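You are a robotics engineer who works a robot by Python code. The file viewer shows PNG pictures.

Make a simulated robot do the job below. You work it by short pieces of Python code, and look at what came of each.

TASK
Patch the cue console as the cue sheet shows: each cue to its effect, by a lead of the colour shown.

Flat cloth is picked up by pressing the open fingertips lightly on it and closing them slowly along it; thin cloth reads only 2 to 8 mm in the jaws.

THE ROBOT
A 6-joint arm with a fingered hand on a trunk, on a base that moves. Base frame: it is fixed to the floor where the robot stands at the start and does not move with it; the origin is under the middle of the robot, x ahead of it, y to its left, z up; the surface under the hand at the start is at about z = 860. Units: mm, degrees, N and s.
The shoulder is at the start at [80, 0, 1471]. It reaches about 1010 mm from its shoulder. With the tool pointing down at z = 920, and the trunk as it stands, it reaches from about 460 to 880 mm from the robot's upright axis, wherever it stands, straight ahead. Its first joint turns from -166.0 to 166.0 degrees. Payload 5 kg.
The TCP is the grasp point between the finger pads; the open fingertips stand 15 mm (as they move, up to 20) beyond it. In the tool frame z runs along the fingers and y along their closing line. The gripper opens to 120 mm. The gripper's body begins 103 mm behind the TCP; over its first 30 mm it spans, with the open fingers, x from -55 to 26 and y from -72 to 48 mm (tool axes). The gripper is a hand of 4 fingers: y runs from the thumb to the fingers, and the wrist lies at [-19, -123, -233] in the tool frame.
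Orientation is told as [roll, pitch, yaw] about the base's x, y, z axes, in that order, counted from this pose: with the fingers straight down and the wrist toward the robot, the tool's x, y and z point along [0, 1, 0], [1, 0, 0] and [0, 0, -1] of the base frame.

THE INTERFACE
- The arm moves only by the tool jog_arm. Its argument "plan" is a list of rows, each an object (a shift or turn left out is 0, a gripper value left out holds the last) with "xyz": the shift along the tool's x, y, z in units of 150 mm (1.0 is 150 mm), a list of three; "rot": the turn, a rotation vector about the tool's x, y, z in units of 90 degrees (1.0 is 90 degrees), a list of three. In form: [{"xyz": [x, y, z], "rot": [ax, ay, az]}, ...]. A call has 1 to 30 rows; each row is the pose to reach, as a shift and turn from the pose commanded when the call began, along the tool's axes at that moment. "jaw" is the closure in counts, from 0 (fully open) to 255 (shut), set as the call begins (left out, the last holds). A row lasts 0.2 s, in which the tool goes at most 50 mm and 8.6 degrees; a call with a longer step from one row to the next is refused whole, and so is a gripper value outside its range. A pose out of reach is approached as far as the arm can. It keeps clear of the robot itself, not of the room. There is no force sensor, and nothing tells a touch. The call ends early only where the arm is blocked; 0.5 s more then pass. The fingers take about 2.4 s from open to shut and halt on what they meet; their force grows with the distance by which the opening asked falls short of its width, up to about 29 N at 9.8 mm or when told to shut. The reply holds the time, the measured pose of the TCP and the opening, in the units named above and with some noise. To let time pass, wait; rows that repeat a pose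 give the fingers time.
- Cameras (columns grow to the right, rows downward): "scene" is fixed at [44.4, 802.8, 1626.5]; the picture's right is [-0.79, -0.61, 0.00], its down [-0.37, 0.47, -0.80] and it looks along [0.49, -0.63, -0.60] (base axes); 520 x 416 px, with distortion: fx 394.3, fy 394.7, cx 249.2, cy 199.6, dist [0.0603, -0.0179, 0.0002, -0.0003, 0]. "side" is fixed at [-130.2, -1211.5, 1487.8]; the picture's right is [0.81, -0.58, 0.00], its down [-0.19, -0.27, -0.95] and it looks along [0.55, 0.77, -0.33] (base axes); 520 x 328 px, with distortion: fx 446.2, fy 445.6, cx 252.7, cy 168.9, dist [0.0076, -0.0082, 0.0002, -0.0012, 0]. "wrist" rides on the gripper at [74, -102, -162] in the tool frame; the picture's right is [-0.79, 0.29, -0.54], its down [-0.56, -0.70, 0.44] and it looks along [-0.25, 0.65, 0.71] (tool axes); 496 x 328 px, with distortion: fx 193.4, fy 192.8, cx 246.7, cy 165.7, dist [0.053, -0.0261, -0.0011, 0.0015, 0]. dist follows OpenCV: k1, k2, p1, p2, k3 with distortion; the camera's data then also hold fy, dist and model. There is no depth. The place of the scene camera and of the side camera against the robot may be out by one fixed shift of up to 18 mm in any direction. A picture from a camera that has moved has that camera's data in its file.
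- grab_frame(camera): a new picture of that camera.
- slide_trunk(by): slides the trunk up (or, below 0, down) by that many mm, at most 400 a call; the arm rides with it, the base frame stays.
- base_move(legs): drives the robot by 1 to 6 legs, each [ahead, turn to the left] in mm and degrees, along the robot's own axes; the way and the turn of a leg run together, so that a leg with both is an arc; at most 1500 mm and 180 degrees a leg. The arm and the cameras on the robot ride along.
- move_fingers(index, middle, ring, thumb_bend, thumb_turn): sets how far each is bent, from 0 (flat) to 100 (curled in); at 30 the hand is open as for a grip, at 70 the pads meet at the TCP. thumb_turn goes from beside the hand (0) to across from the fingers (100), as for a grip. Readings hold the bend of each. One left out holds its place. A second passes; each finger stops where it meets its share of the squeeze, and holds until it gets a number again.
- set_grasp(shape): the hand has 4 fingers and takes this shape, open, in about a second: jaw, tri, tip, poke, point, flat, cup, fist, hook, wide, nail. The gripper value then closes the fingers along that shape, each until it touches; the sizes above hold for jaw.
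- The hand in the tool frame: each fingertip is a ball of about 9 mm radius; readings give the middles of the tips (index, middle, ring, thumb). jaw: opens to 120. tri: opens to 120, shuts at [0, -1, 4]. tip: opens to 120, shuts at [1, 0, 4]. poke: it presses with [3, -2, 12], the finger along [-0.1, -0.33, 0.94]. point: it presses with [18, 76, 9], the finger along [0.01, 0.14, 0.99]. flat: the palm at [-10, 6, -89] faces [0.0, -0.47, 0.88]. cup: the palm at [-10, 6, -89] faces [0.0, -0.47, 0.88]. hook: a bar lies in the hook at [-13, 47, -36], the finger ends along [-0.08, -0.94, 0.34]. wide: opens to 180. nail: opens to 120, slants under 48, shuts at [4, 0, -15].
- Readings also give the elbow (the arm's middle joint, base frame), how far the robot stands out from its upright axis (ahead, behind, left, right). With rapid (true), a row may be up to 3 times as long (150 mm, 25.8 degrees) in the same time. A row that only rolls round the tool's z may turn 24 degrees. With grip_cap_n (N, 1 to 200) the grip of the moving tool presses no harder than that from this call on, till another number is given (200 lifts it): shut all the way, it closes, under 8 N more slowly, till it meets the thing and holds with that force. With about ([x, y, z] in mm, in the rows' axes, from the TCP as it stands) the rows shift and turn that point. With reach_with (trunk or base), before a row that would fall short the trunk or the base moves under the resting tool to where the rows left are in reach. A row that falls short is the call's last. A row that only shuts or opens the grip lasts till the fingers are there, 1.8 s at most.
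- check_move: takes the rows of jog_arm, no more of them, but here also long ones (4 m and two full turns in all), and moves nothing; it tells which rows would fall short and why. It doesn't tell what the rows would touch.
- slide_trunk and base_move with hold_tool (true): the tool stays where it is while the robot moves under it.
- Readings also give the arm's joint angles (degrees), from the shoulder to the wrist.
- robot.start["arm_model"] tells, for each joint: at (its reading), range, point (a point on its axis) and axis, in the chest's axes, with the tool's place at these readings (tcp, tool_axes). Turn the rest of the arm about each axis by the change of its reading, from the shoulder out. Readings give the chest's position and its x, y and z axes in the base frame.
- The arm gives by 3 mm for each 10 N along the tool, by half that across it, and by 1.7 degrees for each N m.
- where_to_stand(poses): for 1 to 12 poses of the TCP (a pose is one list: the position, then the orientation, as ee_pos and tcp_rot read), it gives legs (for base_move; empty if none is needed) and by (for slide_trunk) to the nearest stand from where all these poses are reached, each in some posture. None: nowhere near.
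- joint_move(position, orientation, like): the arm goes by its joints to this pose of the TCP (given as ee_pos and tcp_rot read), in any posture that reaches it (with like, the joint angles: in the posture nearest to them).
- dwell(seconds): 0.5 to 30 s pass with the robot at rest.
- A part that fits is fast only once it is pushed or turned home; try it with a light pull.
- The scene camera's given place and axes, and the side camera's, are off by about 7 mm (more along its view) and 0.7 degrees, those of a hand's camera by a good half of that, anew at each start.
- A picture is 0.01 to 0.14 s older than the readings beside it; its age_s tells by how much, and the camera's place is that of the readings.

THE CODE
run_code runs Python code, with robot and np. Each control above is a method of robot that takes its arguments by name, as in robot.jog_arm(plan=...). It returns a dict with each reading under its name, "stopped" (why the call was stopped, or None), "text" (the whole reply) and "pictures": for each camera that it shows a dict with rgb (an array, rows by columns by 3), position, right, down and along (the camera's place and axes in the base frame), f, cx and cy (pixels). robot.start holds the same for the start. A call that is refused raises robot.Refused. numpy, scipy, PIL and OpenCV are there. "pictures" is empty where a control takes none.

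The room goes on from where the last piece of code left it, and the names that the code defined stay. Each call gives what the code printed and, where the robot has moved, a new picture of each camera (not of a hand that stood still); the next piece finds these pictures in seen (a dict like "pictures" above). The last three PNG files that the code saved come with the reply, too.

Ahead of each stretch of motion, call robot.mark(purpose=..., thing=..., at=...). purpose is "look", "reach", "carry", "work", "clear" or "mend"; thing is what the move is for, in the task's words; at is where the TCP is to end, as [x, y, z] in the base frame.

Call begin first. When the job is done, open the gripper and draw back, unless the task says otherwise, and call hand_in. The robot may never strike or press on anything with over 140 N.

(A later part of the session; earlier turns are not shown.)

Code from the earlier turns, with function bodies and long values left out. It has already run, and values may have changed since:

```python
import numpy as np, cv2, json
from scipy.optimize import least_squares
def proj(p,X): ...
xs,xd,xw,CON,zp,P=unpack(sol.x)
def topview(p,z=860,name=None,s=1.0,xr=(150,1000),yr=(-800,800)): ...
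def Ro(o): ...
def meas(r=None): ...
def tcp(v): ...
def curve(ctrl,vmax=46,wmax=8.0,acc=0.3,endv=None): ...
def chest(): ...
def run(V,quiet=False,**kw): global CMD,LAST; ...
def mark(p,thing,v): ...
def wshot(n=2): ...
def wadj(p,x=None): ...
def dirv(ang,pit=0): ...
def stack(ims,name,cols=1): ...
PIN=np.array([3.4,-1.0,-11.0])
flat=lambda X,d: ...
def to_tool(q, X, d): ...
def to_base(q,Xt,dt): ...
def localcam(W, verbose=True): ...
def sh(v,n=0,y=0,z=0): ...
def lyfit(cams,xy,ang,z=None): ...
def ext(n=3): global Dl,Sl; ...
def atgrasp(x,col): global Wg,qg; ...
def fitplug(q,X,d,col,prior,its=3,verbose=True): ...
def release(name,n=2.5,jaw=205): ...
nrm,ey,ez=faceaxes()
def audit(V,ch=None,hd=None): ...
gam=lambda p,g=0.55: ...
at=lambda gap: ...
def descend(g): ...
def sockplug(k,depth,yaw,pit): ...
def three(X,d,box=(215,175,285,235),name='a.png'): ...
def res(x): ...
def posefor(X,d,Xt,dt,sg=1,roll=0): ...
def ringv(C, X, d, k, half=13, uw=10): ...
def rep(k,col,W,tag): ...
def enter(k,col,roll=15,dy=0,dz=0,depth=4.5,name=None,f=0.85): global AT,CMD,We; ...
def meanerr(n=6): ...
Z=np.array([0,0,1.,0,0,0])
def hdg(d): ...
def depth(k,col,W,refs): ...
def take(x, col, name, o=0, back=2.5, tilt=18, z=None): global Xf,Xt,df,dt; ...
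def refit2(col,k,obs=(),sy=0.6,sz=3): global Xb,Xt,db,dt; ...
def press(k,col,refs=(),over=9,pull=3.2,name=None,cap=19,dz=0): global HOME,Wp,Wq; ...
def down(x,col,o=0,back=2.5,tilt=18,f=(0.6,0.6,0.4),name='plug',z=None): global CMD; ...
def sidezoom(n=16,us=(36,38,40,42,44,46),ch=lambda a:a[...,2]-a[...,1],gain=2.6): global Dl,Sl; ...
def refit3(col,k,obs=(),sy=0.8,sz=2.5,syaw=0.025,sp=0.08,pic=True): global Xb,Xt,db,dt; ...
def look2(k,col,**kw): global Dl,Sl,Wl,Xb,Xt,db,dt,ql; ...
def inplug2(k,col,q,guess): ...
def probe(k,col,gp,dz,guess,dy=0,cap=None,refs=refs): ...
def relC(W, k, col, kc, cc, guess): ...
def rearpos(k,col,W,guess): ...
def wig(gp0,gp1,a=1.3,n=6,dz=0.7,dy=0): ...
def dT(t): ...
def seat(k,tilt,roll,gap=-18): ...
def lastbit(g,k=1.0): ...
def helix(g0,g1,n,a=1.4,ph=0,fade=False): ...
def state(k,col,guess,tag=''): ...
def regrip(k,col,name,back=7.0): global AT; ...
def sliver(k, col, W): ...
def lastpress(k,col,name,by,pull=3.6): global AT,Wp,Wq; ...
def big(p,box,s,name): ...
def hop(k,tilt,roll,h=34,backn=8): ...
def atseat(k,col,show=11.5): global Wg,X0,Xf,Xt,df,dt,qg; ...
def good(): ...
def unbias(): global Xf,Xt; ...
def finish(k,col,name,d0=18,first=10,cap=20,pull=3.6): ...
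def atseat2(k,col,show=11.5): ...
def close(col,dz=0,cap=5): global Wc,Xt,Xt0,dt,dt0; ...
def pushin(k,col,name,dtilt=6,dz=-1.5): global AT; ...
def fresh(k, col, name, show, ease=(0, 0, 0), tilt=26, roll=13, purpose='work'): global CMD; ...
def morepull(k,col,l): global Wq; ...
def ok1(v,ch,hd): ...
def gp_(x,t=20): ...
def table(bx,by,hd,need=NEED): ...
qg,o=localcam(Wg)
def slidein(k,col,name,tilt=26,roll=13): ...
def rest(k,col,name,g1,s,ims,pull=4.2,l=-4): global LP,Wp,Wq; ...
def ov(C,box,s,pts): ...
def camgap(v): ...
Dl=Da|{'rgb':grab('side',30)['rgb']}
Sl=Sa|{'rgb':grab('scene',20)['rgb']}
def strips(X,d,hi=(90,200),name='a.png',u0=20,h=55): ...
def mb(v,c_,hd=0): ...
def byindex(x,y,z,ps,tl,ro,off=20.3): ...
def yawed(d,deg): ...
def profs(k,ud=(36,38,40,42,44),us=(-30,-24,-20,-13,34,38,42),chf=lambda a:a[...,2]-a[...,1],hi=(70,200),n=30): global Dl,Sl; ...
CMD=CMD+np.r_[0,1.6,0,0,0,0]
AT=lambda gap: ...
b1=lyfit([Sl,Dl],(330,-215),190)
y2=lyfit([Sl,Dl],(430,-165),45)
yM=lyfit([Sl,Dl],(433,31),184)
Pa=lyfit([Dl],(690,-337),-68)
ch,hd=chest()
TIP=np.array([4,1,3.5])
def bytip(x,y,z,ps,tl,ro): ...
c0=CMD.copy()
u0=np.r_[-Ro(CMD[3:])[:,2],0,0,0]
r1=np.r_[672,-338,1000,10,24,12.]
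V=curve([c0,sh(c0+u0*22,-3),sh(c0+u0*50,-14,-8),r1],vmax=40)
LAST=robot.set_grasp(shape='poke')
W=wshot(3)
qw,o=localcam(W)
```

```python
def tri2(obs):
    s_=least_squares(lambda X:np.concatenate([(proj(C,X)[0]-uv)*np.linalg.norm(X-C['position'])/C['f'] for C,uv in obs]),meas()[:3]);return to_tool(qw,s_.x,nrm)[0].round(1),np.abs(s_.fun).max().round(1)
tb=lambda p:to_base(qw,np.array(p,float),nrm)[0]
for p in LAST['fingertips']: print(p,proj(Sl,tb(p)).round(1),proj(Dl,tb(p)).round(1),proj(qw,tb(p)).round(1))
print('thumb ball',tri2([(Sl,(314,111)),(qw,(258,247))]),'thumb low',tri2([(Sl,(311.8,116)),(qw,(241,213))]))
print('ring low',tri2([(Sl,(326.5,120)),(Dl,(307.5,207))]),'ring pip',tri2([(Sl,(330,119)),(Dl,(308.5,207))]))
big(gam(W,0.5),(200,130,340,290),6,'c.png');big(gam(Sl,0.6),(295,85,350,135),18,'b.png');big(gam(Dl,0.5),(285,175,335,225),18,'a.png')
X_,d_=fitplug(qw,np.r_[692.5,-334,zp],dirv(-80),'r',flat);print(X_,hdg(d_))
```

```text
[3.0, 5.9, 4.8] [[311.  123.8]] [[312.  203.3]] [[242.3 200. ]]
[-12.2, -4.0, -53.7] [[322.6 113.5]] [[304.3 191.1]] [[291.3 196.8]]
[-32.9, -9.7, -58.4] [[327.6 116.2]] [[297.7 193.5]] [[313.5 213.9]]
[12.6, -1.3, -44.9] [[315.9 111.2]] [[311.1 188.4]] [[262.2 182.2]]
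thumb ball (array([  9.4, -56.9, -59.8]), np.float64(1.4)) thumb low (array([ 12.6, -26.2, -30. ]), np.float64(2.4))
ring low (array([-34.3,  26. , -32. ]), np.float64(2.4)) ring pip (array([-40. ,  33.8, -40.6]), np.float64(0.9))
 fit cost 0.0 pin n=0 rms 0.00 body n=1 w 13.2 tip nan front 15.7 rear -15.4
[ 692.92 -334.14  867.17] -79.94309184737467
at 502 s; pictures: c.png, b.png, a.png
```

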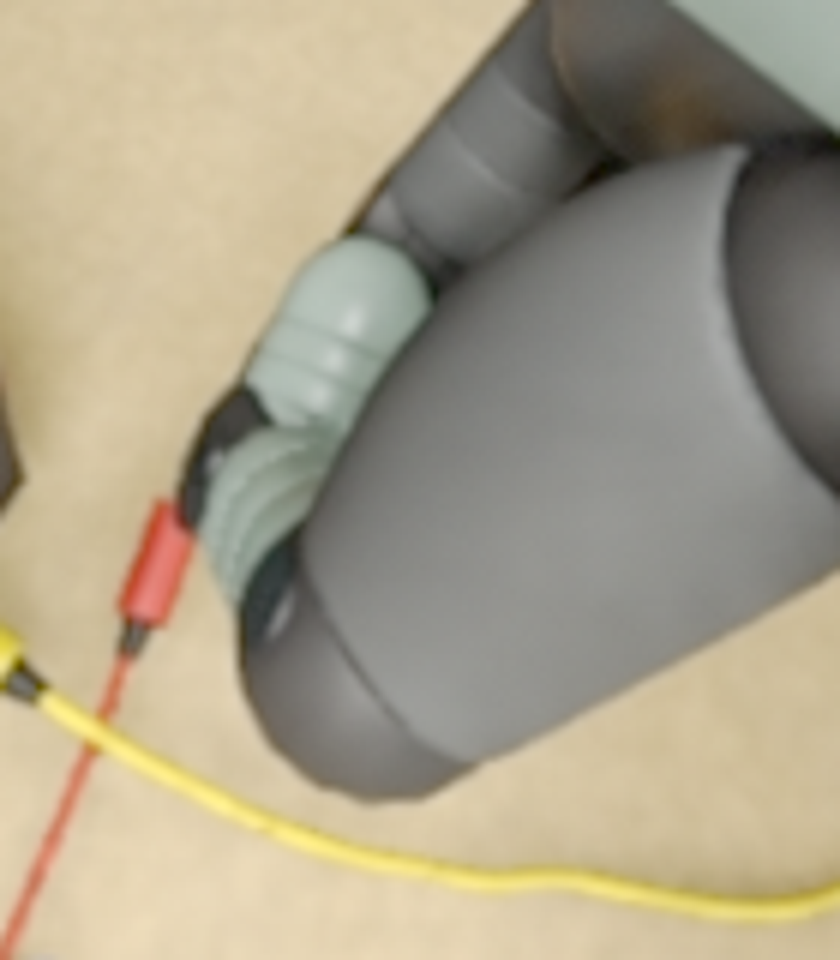

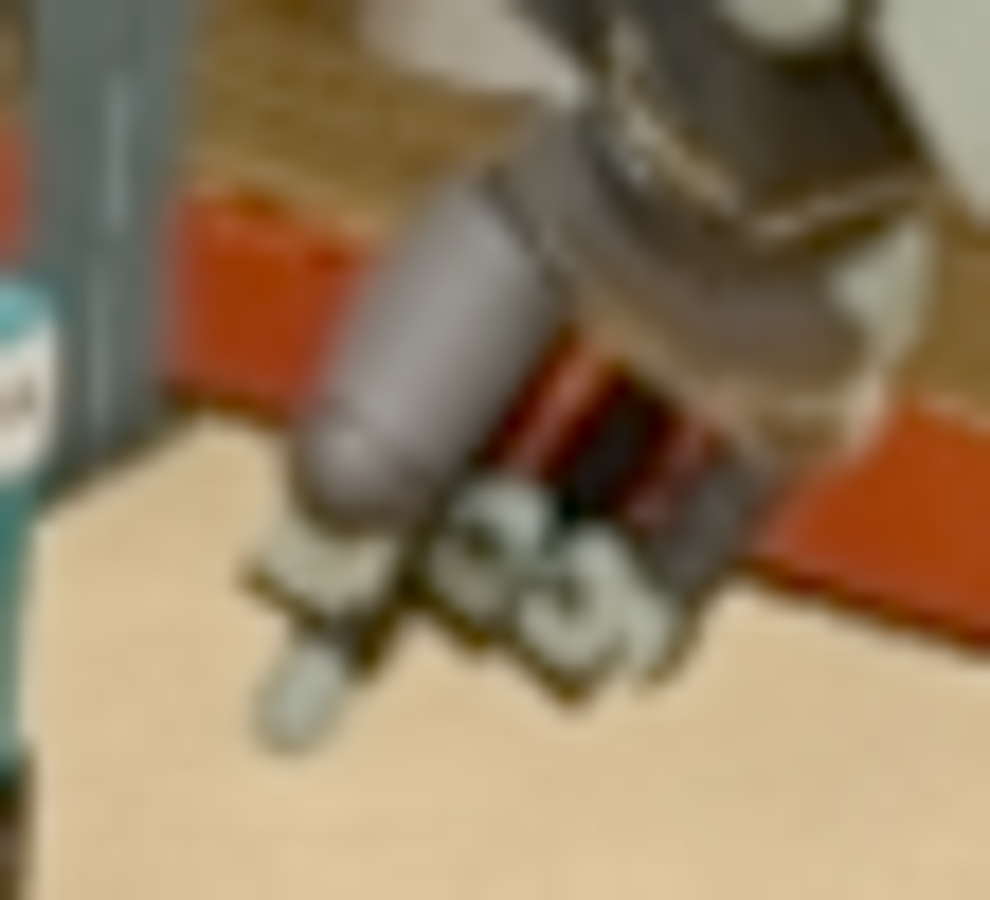

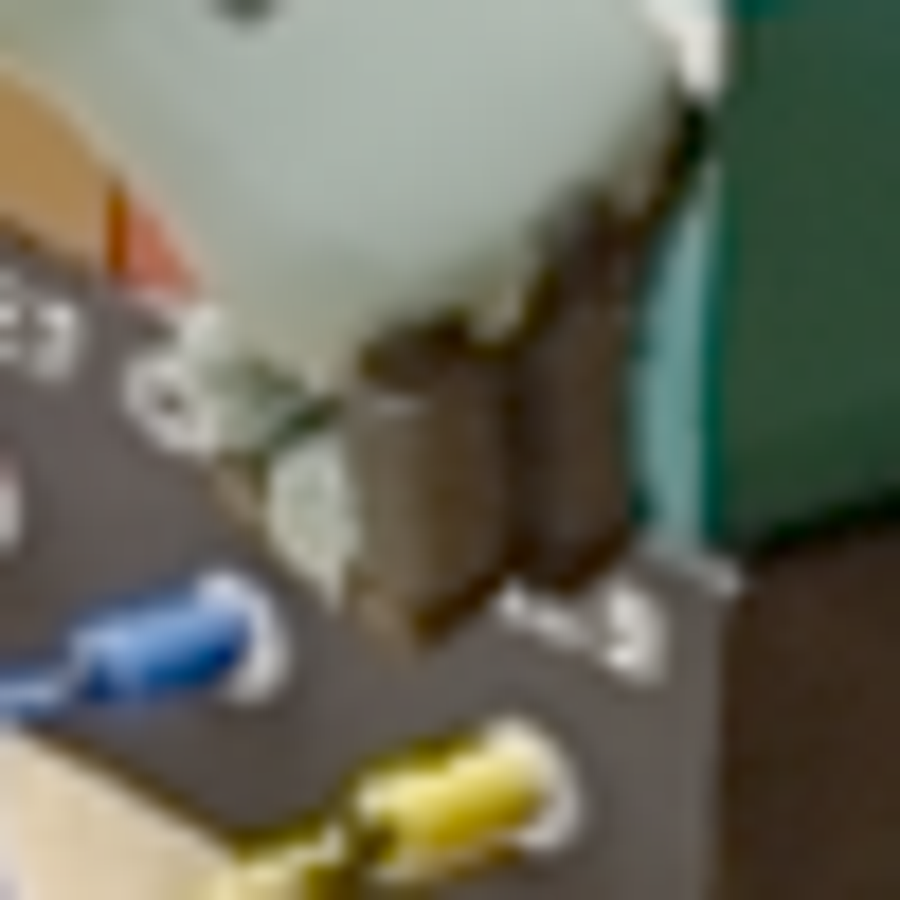

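```python
TIP=np.array([3,5.9,4.8])
SP=[((12.6,-24,-32),11),((11,-38,-43),12),((9.4,-52,-55),14),((-37,28,-34),11),((-35,3,-36),10),((-14,28,-30),11),((5,13,-16),9),((8,26,-38),11),((14,37,-80),14)]
def clear(v):
    R=Ro(v[3:]);o=[]
    for p,r in SP:
        X=tcp(v)+R@np.array(p,float)
        box=np.hypot(max(735.3-X[0],0),max(-337-X[1],0))-r
        c9=min(np.linalg.norm(X-[np.clip(X[0],708,736),-292,904])-7,np.linalg.norm(X-[np.clip(X[0],696,705),-292,904])-4)-r
        o.append((box,c9,X[2]-r-874+(6 if p[0]==5 else 0)))
    return np.r_[np.array(o).min(0),camgap(v)-6]
best=[]
for ps in range(0,91,10):
    for tl in range(6,27,3):
        for ro in range(-6,25,3):
            c=clear(bytip(710,-325,869.5,ps,tl,ro));best.append((c.min().round(1),ps,tl,ro,c.round(1)))
best.sort(key=lambda t:-t[0]);[print(b) for b in best[:10]]
```

```text
(np.float64(6.8), 60, 21, -6, array([ 6.8, 11.3,  8.6, 93. ]))
(np.float64(5.9), 50, 21, 0, array([ 8.1,  5.9,  6.4, 88.2]))
(np.float64(5.9), 50, 24, -6, array([11.9,  7.5,  5.9, 93. ]))
(np.float64(5.9), 60, 24, -6, array([ 8.4, 13.2,  5.9, 93. ]))
(np.float64(5.6), 50, 21, -6, array([10.1,  5.6,  8.6, 93. ]))
(np.float64(5.6), 50, 21, -3, array([ 9. ,  5.6,  7.5, 93. ]))
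(np.float64(5.5), 0, 6, 24, array([8.6, 6.2, 5.5, 5.7]))
(np.float64(5.5), 10, 6, 24, array([10.8,  5.5,  5.5,  5.7]))
(np.float64(5.4), 60, 21, -3, array([ 5.4, 11.1,  7.5, 93. ]))
(np.float64(5.2), 40, 12, 18, array([ 6.1,  5.2,  5.9, 18.2]))
at 502 s; pictures: none, as the robot has not moved
```

```python
LAST=robot.slide_trunk(by=-85);CMD=CMD-85*Z
s=bytip(710,-325,869.0,55,21,-3)
V=curve([CMD,bytip(690,-332,900,35,22,4),s+[0,0,24,0,0,0],s+[0,0,20,0,0,0]],vmax=25);print(audit(V),[clear(v).min().round() for v in V])
run(V);W=wshot(3);qw,o=localcam(W);print('tip',to_base(qw,TIP,nrm)[0],'he',to_base(qw,PIN,nrm)[0]-CMD[:3]);ext(6)
big(gam(Dl,0.6),(260,170,350,260),10,'a.png');big(gam(Sl,0.6),(270,110,340,180),12,'b.png');topview(qw,zp,'c.png',6,(620,770),(-420,-250))
```

```text
rows 9 margin 47 bend 58 step 9 elbow x 297 (>15) z 1106 gap 0 qend [ 33.  35.  58.  20. -52.   2.] [np.float64(29.0), np.float64(30.0), np.float64(31.0), np.float64(31.0), np.float64(29.0), np.float64(22.0), np.float64(15.0), np.float64(10.0), np.float64(7.0)]
t 506.1 stop None pose [ 702.1 -322.9  902.6   55.    21.1   -3.3] err [ 1.4  2.  -0.9  0.   0.1 -0.3] w 0.1 tips [3.3, -0.3, 3.4] [7.2, -4.0, -48.8] chz 1429.4
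 sockets ['E8', 'E9'] shift [-1.18  0.5   0.51  0.02  0.03  0.06] cost 1.5
tip [ 712.82 -323.81  889.64] he [2.71 1.24 0.57]
at 506 s; pictures: scene, wrist, side, a.png, b.png, c.png
```

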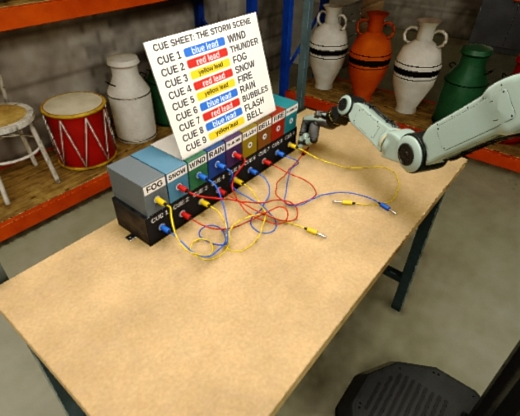

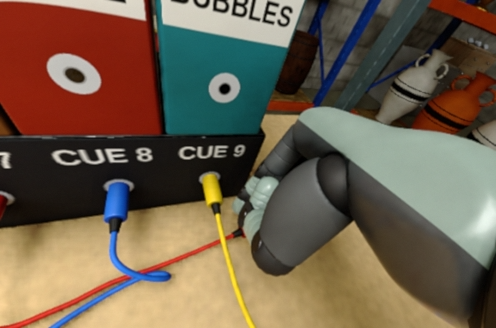

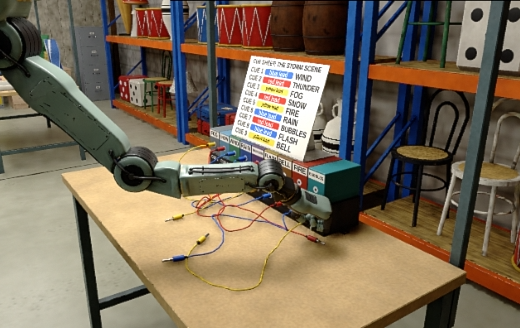

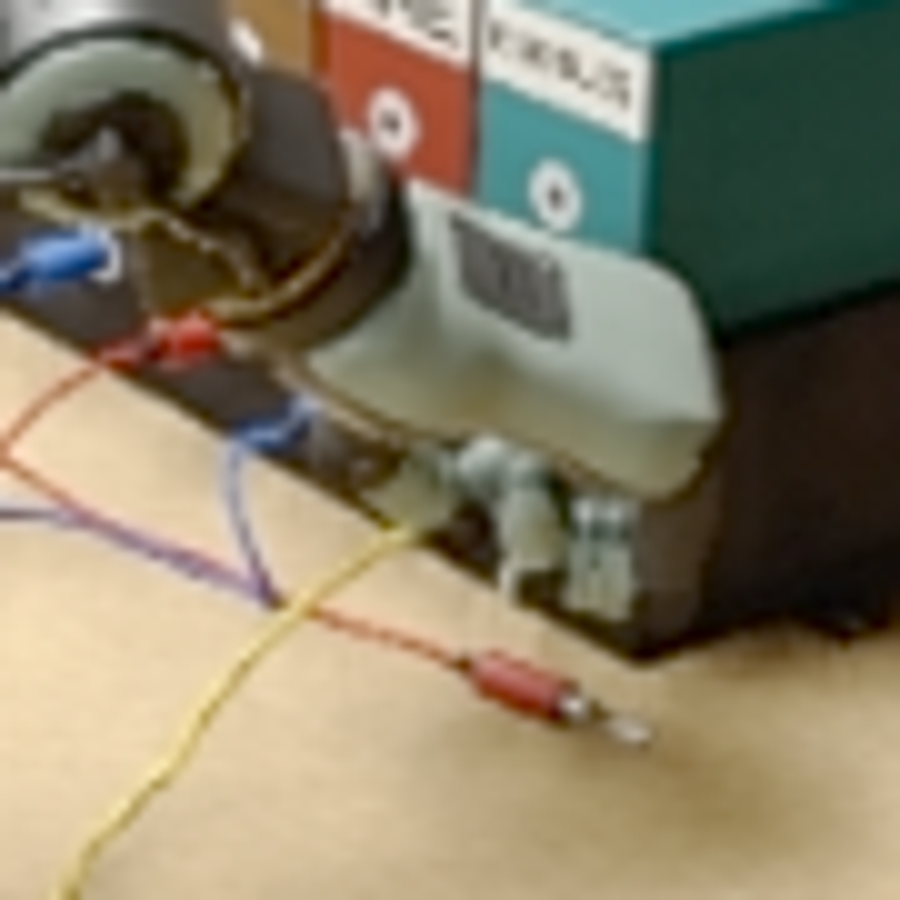

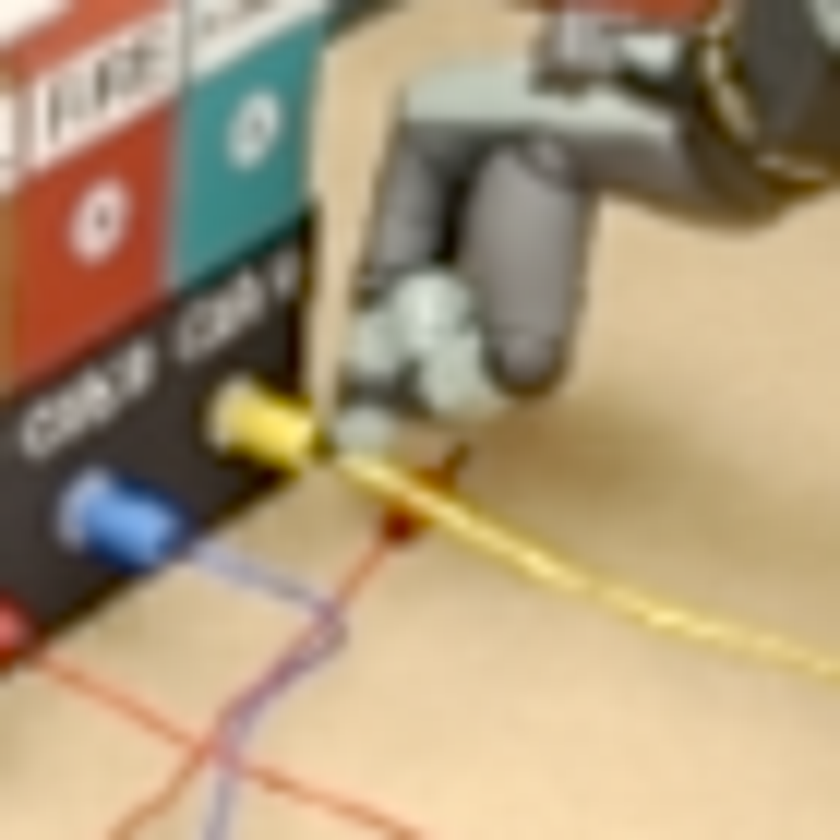

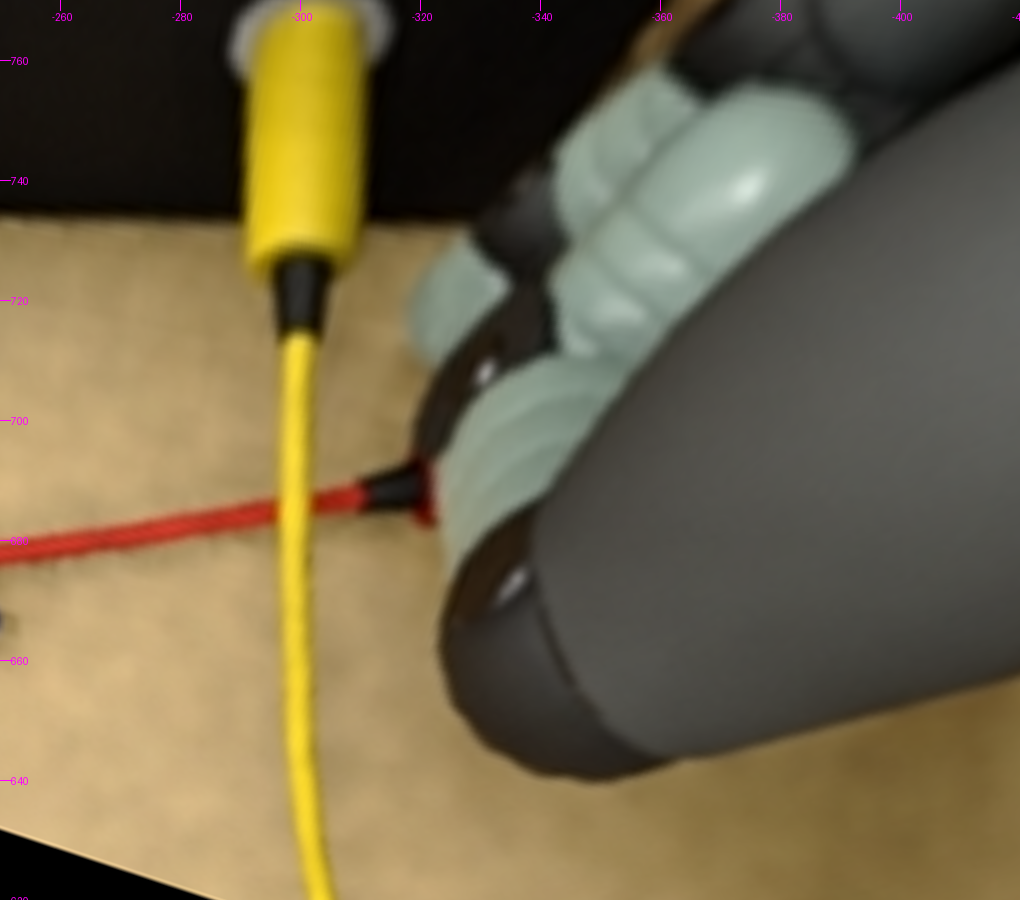

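```python
CMD=CMD+np.r_[2,1.2,0.3,0,0,0];TIP=np.array([3.3,-0.3,3.4])
P=[bytip(708.5,-324,880,55,21,-3),bytip(708.5,-324.5,872,55,21,-3),bytip(707,-324.5,869.3,55,21,-3),bytip(698,-324.5,869.2,54,20,-2),bytip(684,-325.5,869.2,52,19,0),bytip(667,-328,869.2,48,18,2),bytip(648,-332,869.2,43,17,3),bytip(630,-337,869.2,38,16,4),bytip(615,-342,869.2,34,16,4),bytip(608,-345,869.2,32,16,4)]
print(audit(P),[clear(v).min().round() for v in P])
mark('work','red plug for BUBBLES, drawn out from the panel',P[-1]);run(P)
W=wshot(3);qw,o=localcam(W);print('tip',to_base(qw,TIP,nrm)[0]);ext(8)
stack([topview(gam(Dl,0.7),zp,None,4,(540,760),(-430,-230)),topview(qw,zp,None,4,(540,760),(-430,-230))],'a.png',2);big(gam(Sl,0.6),(280,110,370,200),10,'b.png')
```

```text
rows 10 margin 50 bend 52 step 6 elbow x 247 (>15) z 1073 gap -3 qend [ 34.  24.  77.  -2. -65.  30.] [np.float64(5.0), np.float64(5.0), np.float64(6.0), np.float64(7.0), np.float64(6.0), np.float64(6.0), np.float64(7.0), np.float64(7.0), np.float64(7.0), np.float64(7.0)]
t 508.5 stop None pose [ 602.9 -348.7  883.5   32.2   16.3    3.8] err [-1.9 -1.4  0.4  0.2  0.3 -0.2] w 0.1 tips [3.7, -0.1, 4.4] [7.2, -4.0, -48.8] chz 1429.4
 no sockets seen
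tip [ 606.82 -348.27  871.03]
at 509 s; pictures: scene, wrist, side, a.png, b.png
```

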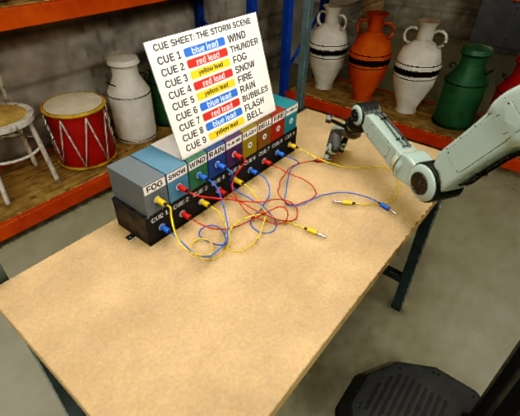

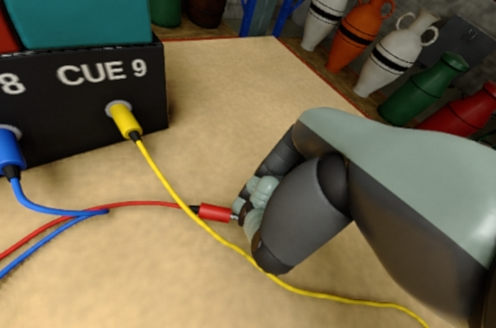

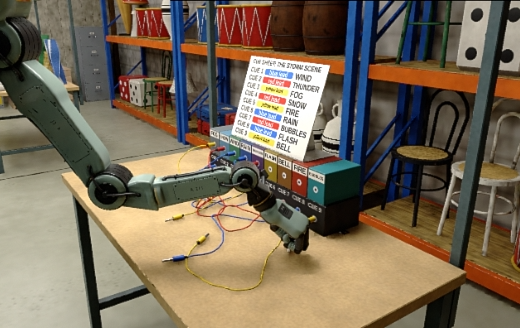

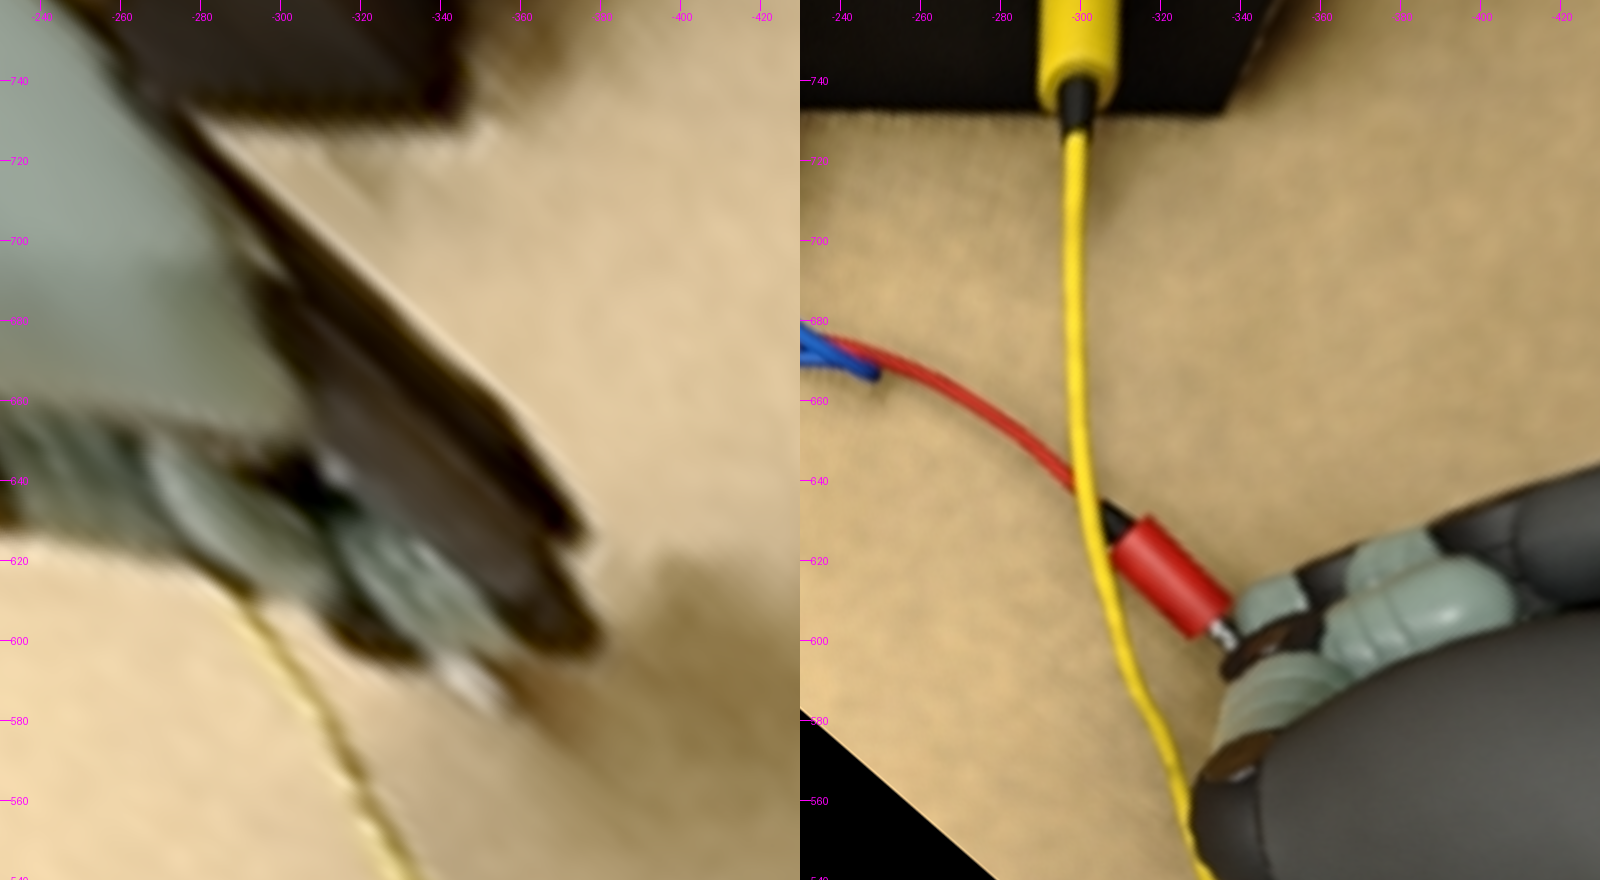

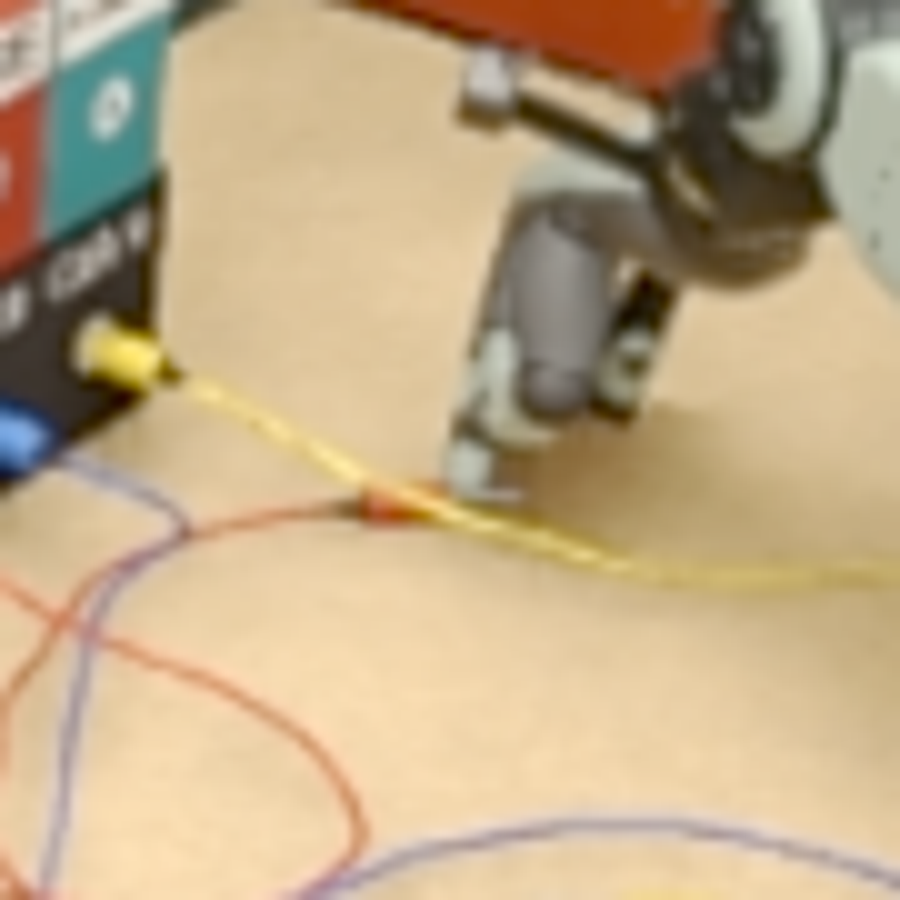

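```python
ext(12)
def ysc(a): return (a[...,0]+a[...,1])/2-a[...,2]-0.6*np.abs(a[...,0]-a[...,1])
from scipy.ndimage import map_coordinates
def samp(C,X):
    uv=proj(C,X);im=C['rgb'];s=(im[...,1]-im[...,2])/(im.sum(2)/3+20);return map_coordinates(s,[uv[:,1],uv[:,0]],order=1)
for x_ in range(690,440,-20):
    Y,Zz=np.meshgrid(np.arange(-420,-270,1.),np.arange(861,912,1.));X=np.c_[np.full(Y.size,x_),Y.ravel(),Zz.ravel()]
    a,b,c=[samp(C,X) for C in (qw,Sl,Dl)];n=lambda s:np.clip((s-np.median(s))/(np.percentile(s,99)-np.median(s)),0,1.2)
    t=n(a)+n(b)+n(c);i=t.argmax();print(X[i],n(a)[i].round(1),n(b)[i].round(1),n(c)[i].round(1))
```

```text
[ 690. -292.  903.] 1.1 0.9 0.0
[ 670. -341.  861.] 0.0 1.0 1.2
[ 650. -295.  891.] 1.0 1.0 0.0
[ 630. -303.  876.] 0.9 0.4 1.2
[ 610. -318.  866.] 0.2 1.2 0.6
[ 590. -311.  879.] 1.0 0.6 1.1
[ 570. -322.  874.] 1.0 0.8 0.9
[ 550. -328.  867.] 1.0 0.4 1.1
[ 530. -337.  865.] 1.0 0.5 1.1
[ 510. -351.  863.] 1.0 1.0 1.2
[ 490. -372.  861.] 1.0 1.0 1.0
[ 470. -390.  861.] 1.0 0.9 0.8
[ 450. -410.  861.] 1.1 0.8 0.9
at 509 s; pictures: none, as the robot has not moved
```

```python
CMD=CMD+np.r_[-1.2,-1.8,0.3,0,0,0]
P=[bytip(607,-348,877,35,15,3),bytip(599,-343,882,41,14,2),bytip(588,-336,881,48,13,1),bytip(583,-334,874,55,12,0),bytip(584,-335,869.6,61,11,0),bytip(591,-344,869.6,67,10,0),bytip(602,-352,869.6,73,9,0),bytip(615,-357,869.6,79,8,0),bytip(628,-358,869.6,84,7,0),bytip(624,-360,882,87,5,0),bytip(618,-358,905,90,2,0),bytip(618,-352,925,92,0,0)]
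print(audit(P));mark('work','red plug for BUBBLES, turned for the pinch',P[8]);run(P)
W=wshot(3);qw,o=localcam(W);ext(8)
stack([topview(gam(Dl,0.7),zp,None,4,(540,760),(-430,-230)),topview(qw,zp,None,4,(540,760),(-430,-230))],'a.png',2);big(gam(Sl,0.6),(280,110,370,200),10,'b.png')
```

```text
rows 12 margin 40 bend 55 step 9 elbow x 227 (>15) z 1065 gap 60 qend [ 39.  35.  69.  24. -75. -41.]
t 511.4 stop None pose [ 616.4 -350.4  938.    92.3   -0.2    0. ] err [-0.9  1.5 -1.4  0.3 -0.2  0. ] w 0.1 tips [4.3, 0.8, 4.1] [7.2, -4.0, -48.8] chz 1429.3
 sockets ['E9'] shift [-0.16 -0.36  1.53  0.03  0.    0.  ] cost 1.0
at 511 s; pictures: scene, wrist, side, a.png, b.png
```

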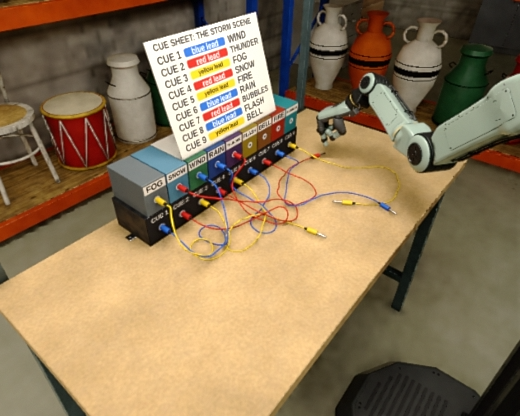

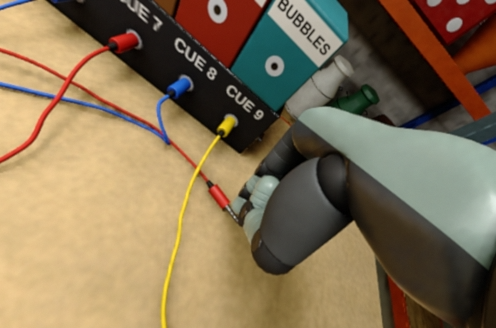

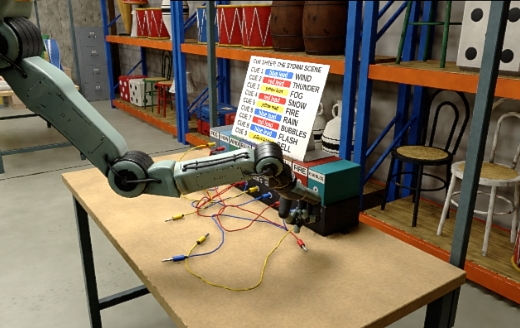

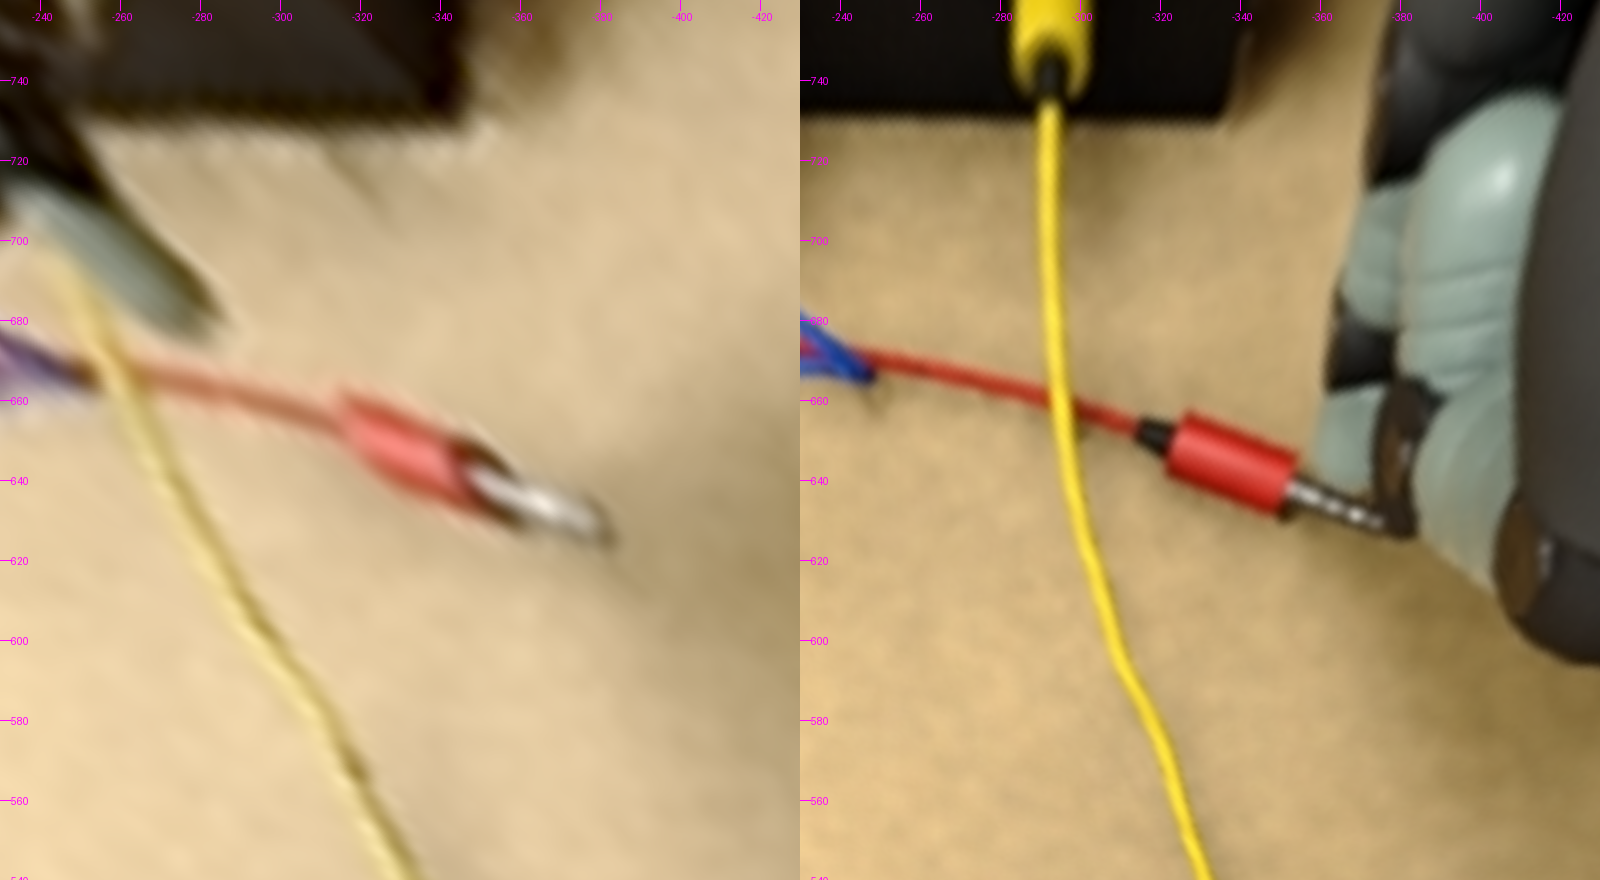

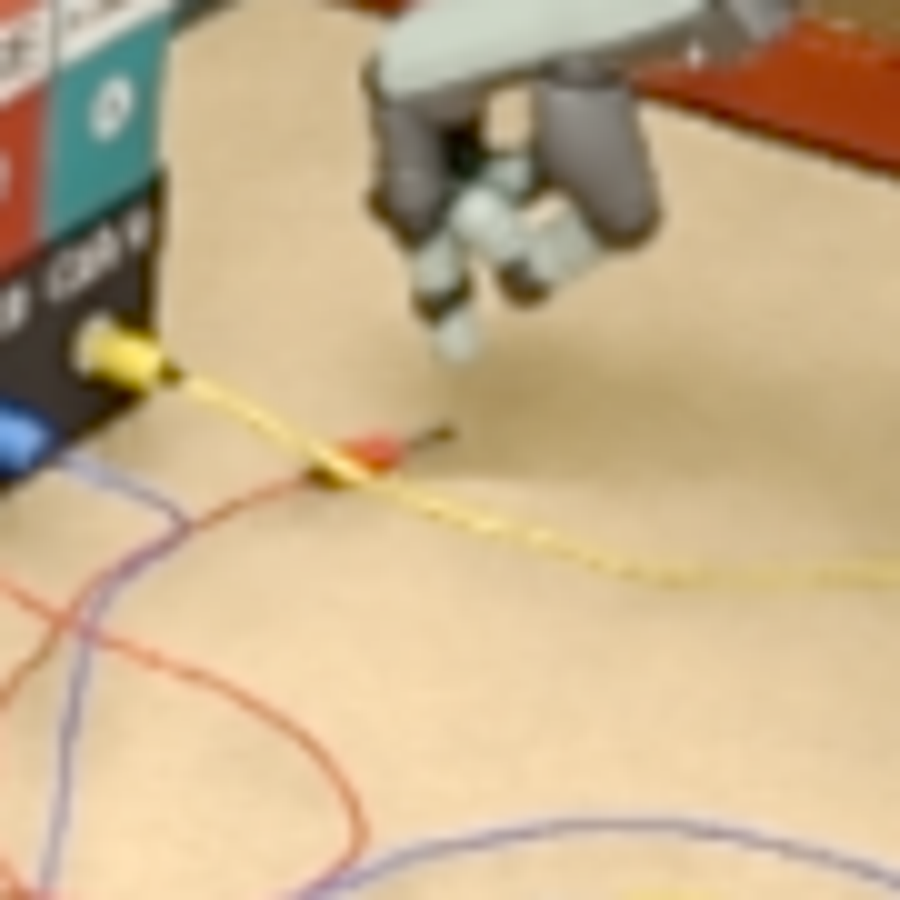

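```python
X_,d_=fitplug(qw,np.r_[643,-337,zp],dirv(-110),'r',flat);Pa=np.r_[X_[:2],hdg(d_)];print(Pa)
ch,hd=chest()
for zc in (1430,1380):
  c_=np.r_[ch[:2],zc]
  for T in ((625,-385),(595,-390),(570,-390)):
    for tl in (-5,-20,-32):
        print(zc,T,tl,[mb(np.r_[T[0],T[1],868.,ps,tl,0],c_) for ps in (130,145,160,175,190)])
    print('   +x',[(ps,mb(np.r_[T[0],T[1],866.,ps,21,1],c_),round(camgap(np.r_[T[0],T[1],866.,ps,21,1]))) for ps in (-30,-45,-55,-65,-75)])
print([ (tl,mb(np.r_[643,-337,867.,78,tl,0],ch)) for tl in (0,-10,-20,-30)])
```

```text
fit cost 3.4 pin n=2 rms 0.00 body n=3 w 13.0 tip 48.4 front 15.4 rear -18.1
[ 643.66 -338.31 -111.39]
1430 (625, -385) -5 [None, None, None, None, None]
1430 (625, -385) -20 [(43, 45), (20, 22), None, None, None]
1430 (625, -385) -32 [(55, 58), (44, 46), None, None, None]
   +x [(-30, (40, 48), 27), (-45, (22, 24), 1), (-55, None, -11), (-65, None, -21), (-75, None, -26)]
1430 (595, -390) -5 [None, None, None, None, None]
1430 (595, -390) -20 [(45, 53), (36, 38), None, None, None]
1430 (595, -390) -32 [(52, 64), (44, 54), (33, 35), None, None]
   +x [(-30, (38, 57), 56), (-45, (32, 43), 31), (-55, (21, 23), 18), (-65, None, 9), (-75, None, 4)]
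1430 (570, -390) -5 [(33, 35), None, None, None, None]
1430 (570, -390) -20 [(42, 59), (36, 47), (21, 23), None, None]
1430 (570, -390) -32 [(49, 69), (41, 59), (34, 44), None, None]
   +x [(-30, (36, 65), 81), (-45, (29, 53), 56), (-55, (26, 41), 43), (-65, None, 34), (-75, None, 29)]
1380 (625, -385) -5 [(22, 24), None, None, None, None]
1380 (625, -385) -20 [(42, 56), (37, 42), None, None, None]
1380 (625, -385) -32 [(48, 67), (41, 57), (35, 41), None, None]
   +x [(-30, (33, 58), 27), (-45, (28, 43), 1), (-55, (20, 22), -11), (-65, None, -21), (-75, None, -26)]
1380 (595, -390) -5 [(34, 39), None, None, None, None]
1380 (595, -390) -20 [(38, 62), (32, 50), (28, 30), None, None]
1380 (595, -390) -32 [(45, 73), (37, 63), (30, 49), (18, 20), None]
   +x [(-30, (31, 67), 56), (-45, (25, 54), 31), (-55, (22, 43), 18), (-65, (18, 20), 9), (-75, None, 4)]
1380 (570, -390) -5 [(29, 48), (27, 29), None, None, None]
1380 (570, -390) -20 [(35, 68), (29, 57), (24, 42), None, None]
1380 (570, -390) -32 [(43, 77), (35, 68), (27, 56), (22, 36), None]
   +x [(-30, (30, 73), 81), (-45, (22, 62), 56), (-55, (19, 53), 43), (-65, (17, 41), 34), (-75, None, 29)]
[(0, (56, 60)), (-10, (58, 65)), (-20, (60, 67)), (-30, (63, 67))]
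at 511 s; pictures: none, as the robot has not moved
```

```python
g=np.r_[Pa[:2],867.0,76,-10,0];mark('reach','red plug for BUBBLES',g)
LAST=robot.set_grasp(shape='nail');print(LAST['fingertips'],LAST['gripper_width'])
h=g+[0,-3,26,0,0,0];V=curve([CMD,np.r_[632,-345,925,84,-4,0],h],vmax=12,wmax=3);print(len(V),audit(V))
run(V,jaw=203)
Xf,df,Xt,dt=atgrasp(Pa,'r');print('he',to_base(qg,PIN,nrm)[0]-CMD[:3]);topview(qg,zp,'a.png',5,(560,720),(-410,-260))
```

```text
[[0.5, 68.0, 3.2], [-11.9, -3.7, -54.4], [-33.5, -8.2, -65.6], [0.8, -66.7, 3.3]] 108.3
9 rows 9 margin 40 bend 68 step 3 elbow x 285 (>15) z 1100 gap 38 qend [ 30.  31.  68.   2. -61. -20.]
t 514.6 stop None pose [ 642.8 -340.   894.6   76.2   -9.8   -0.3] err [-0.8  1.3  1.6  0.2  0.2 -0.3] w 24.5 tips [4.1, 19.7, -15.2] [2.3, -23.1, -16.4] chz 1429.4
 no sockets seen
 fit cost 0.0 pin n=0 rms 0.00 body n=3 w 13.4 tip nan front 15.6 rear -12.4
 plug [ 645.92 -334.28  867.17] ang -110.5 in tool [13.43 -0.54 14.5 ] [170.23  -6.72]
he [0.38 1.78 1.  ]
at 515 s; pictures: scene, wrist, side, a.png
```

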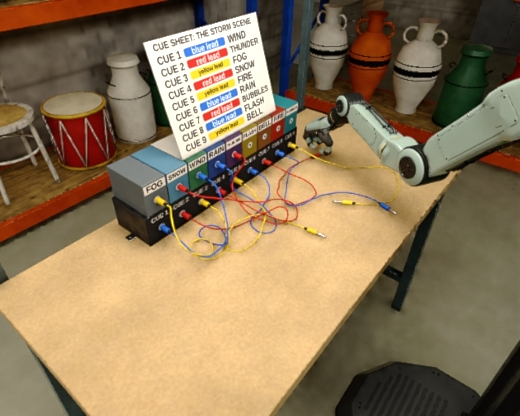

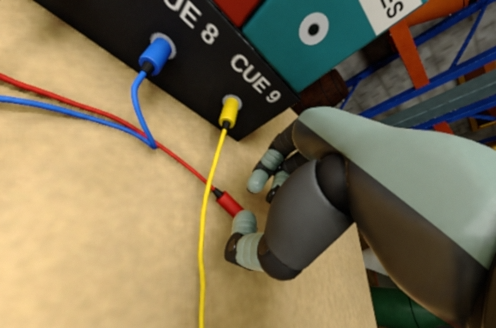

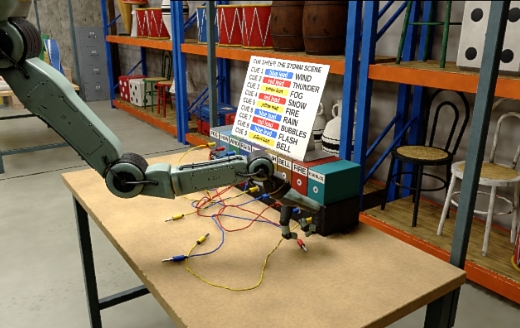

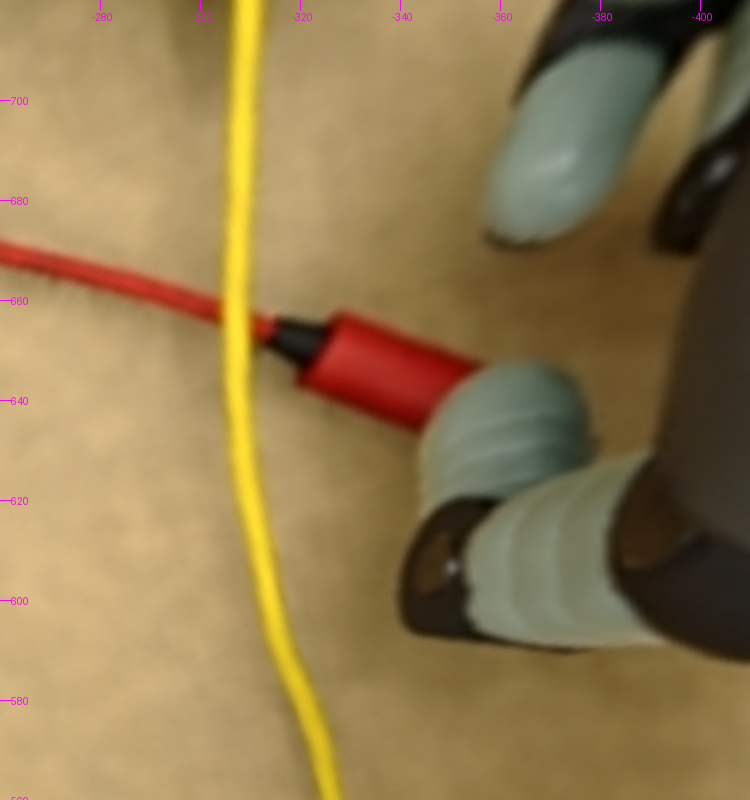

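```python
CMD=CMD+np.r_[0,1.3,0.8,0,0,0]
g=np.r_[644.3,-338.4,867.0,74,-10,0]
run(descend(g),quiet=True);print((meas()-CMD).round(1))
r=run([g],jaw=255,grip_cap_n=7)
W=wshot(2);qw=wadj(W);topview(qw,zp,'b.png',5,(560,720),(-410,-260))
if 6<r['gripper_width']<13.5:
    T=np.r_[588,-373,870.5,157,-26,0]
    V=np.r_[[g+[-1,-2,3,0,0,0]],curve([g+[-1,-2,3,0,0,0],[620,-364,872,76,-12,0],[590,-380,872.5,102,-18,0],[579,-379,872,136,-24,0],T],vmax=22,wmax=7)]
    print(audit(V));mark('carry','red plug for BUBBLES, laid down facing the panel',T);run(V)
    W=wshot(3);qw=wadj(W);ext(8)
    stack([topview(gam(Sl,0.7),zp,None,2.6,(440,760),(-460,-160)),topview(qw,zp,None,2.6,(440,760),(-460,-160))],'a.png',2)
```

```text
[-1.8 -0.4 -0.8  0.3  0.1 -0.3]
t 517.4 stop None pose [ 642.6 -338.6  866.1   74.3   -9.9   -0.3] err [-1.7 -0.2 -0.9  0.3  0.1 -0.3] w 8.8 tips [4.6, 12.8, -14.9] [2.7, -16.7, -17.1] chz 1429.4
rows 16 margin 34 bend 42 step 10 elbow x 253 (>15) z 1088 gap 38 qend [  46.   42.   42.   44.  -81. -128.]
t 520.9 stop None pose [ 587.5 -374.6  868.4  157.1  -26.2    0. ] err [-0.5 -1.6 -2.1  0.1 -0.2  0. ] w 8.0 tips [4.6, 12.8, -14.9] [2.8, -17.1, -15.9] chz 1429.4
at 521 s; pictures: scene, wrist, side, b.png, a.png
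```

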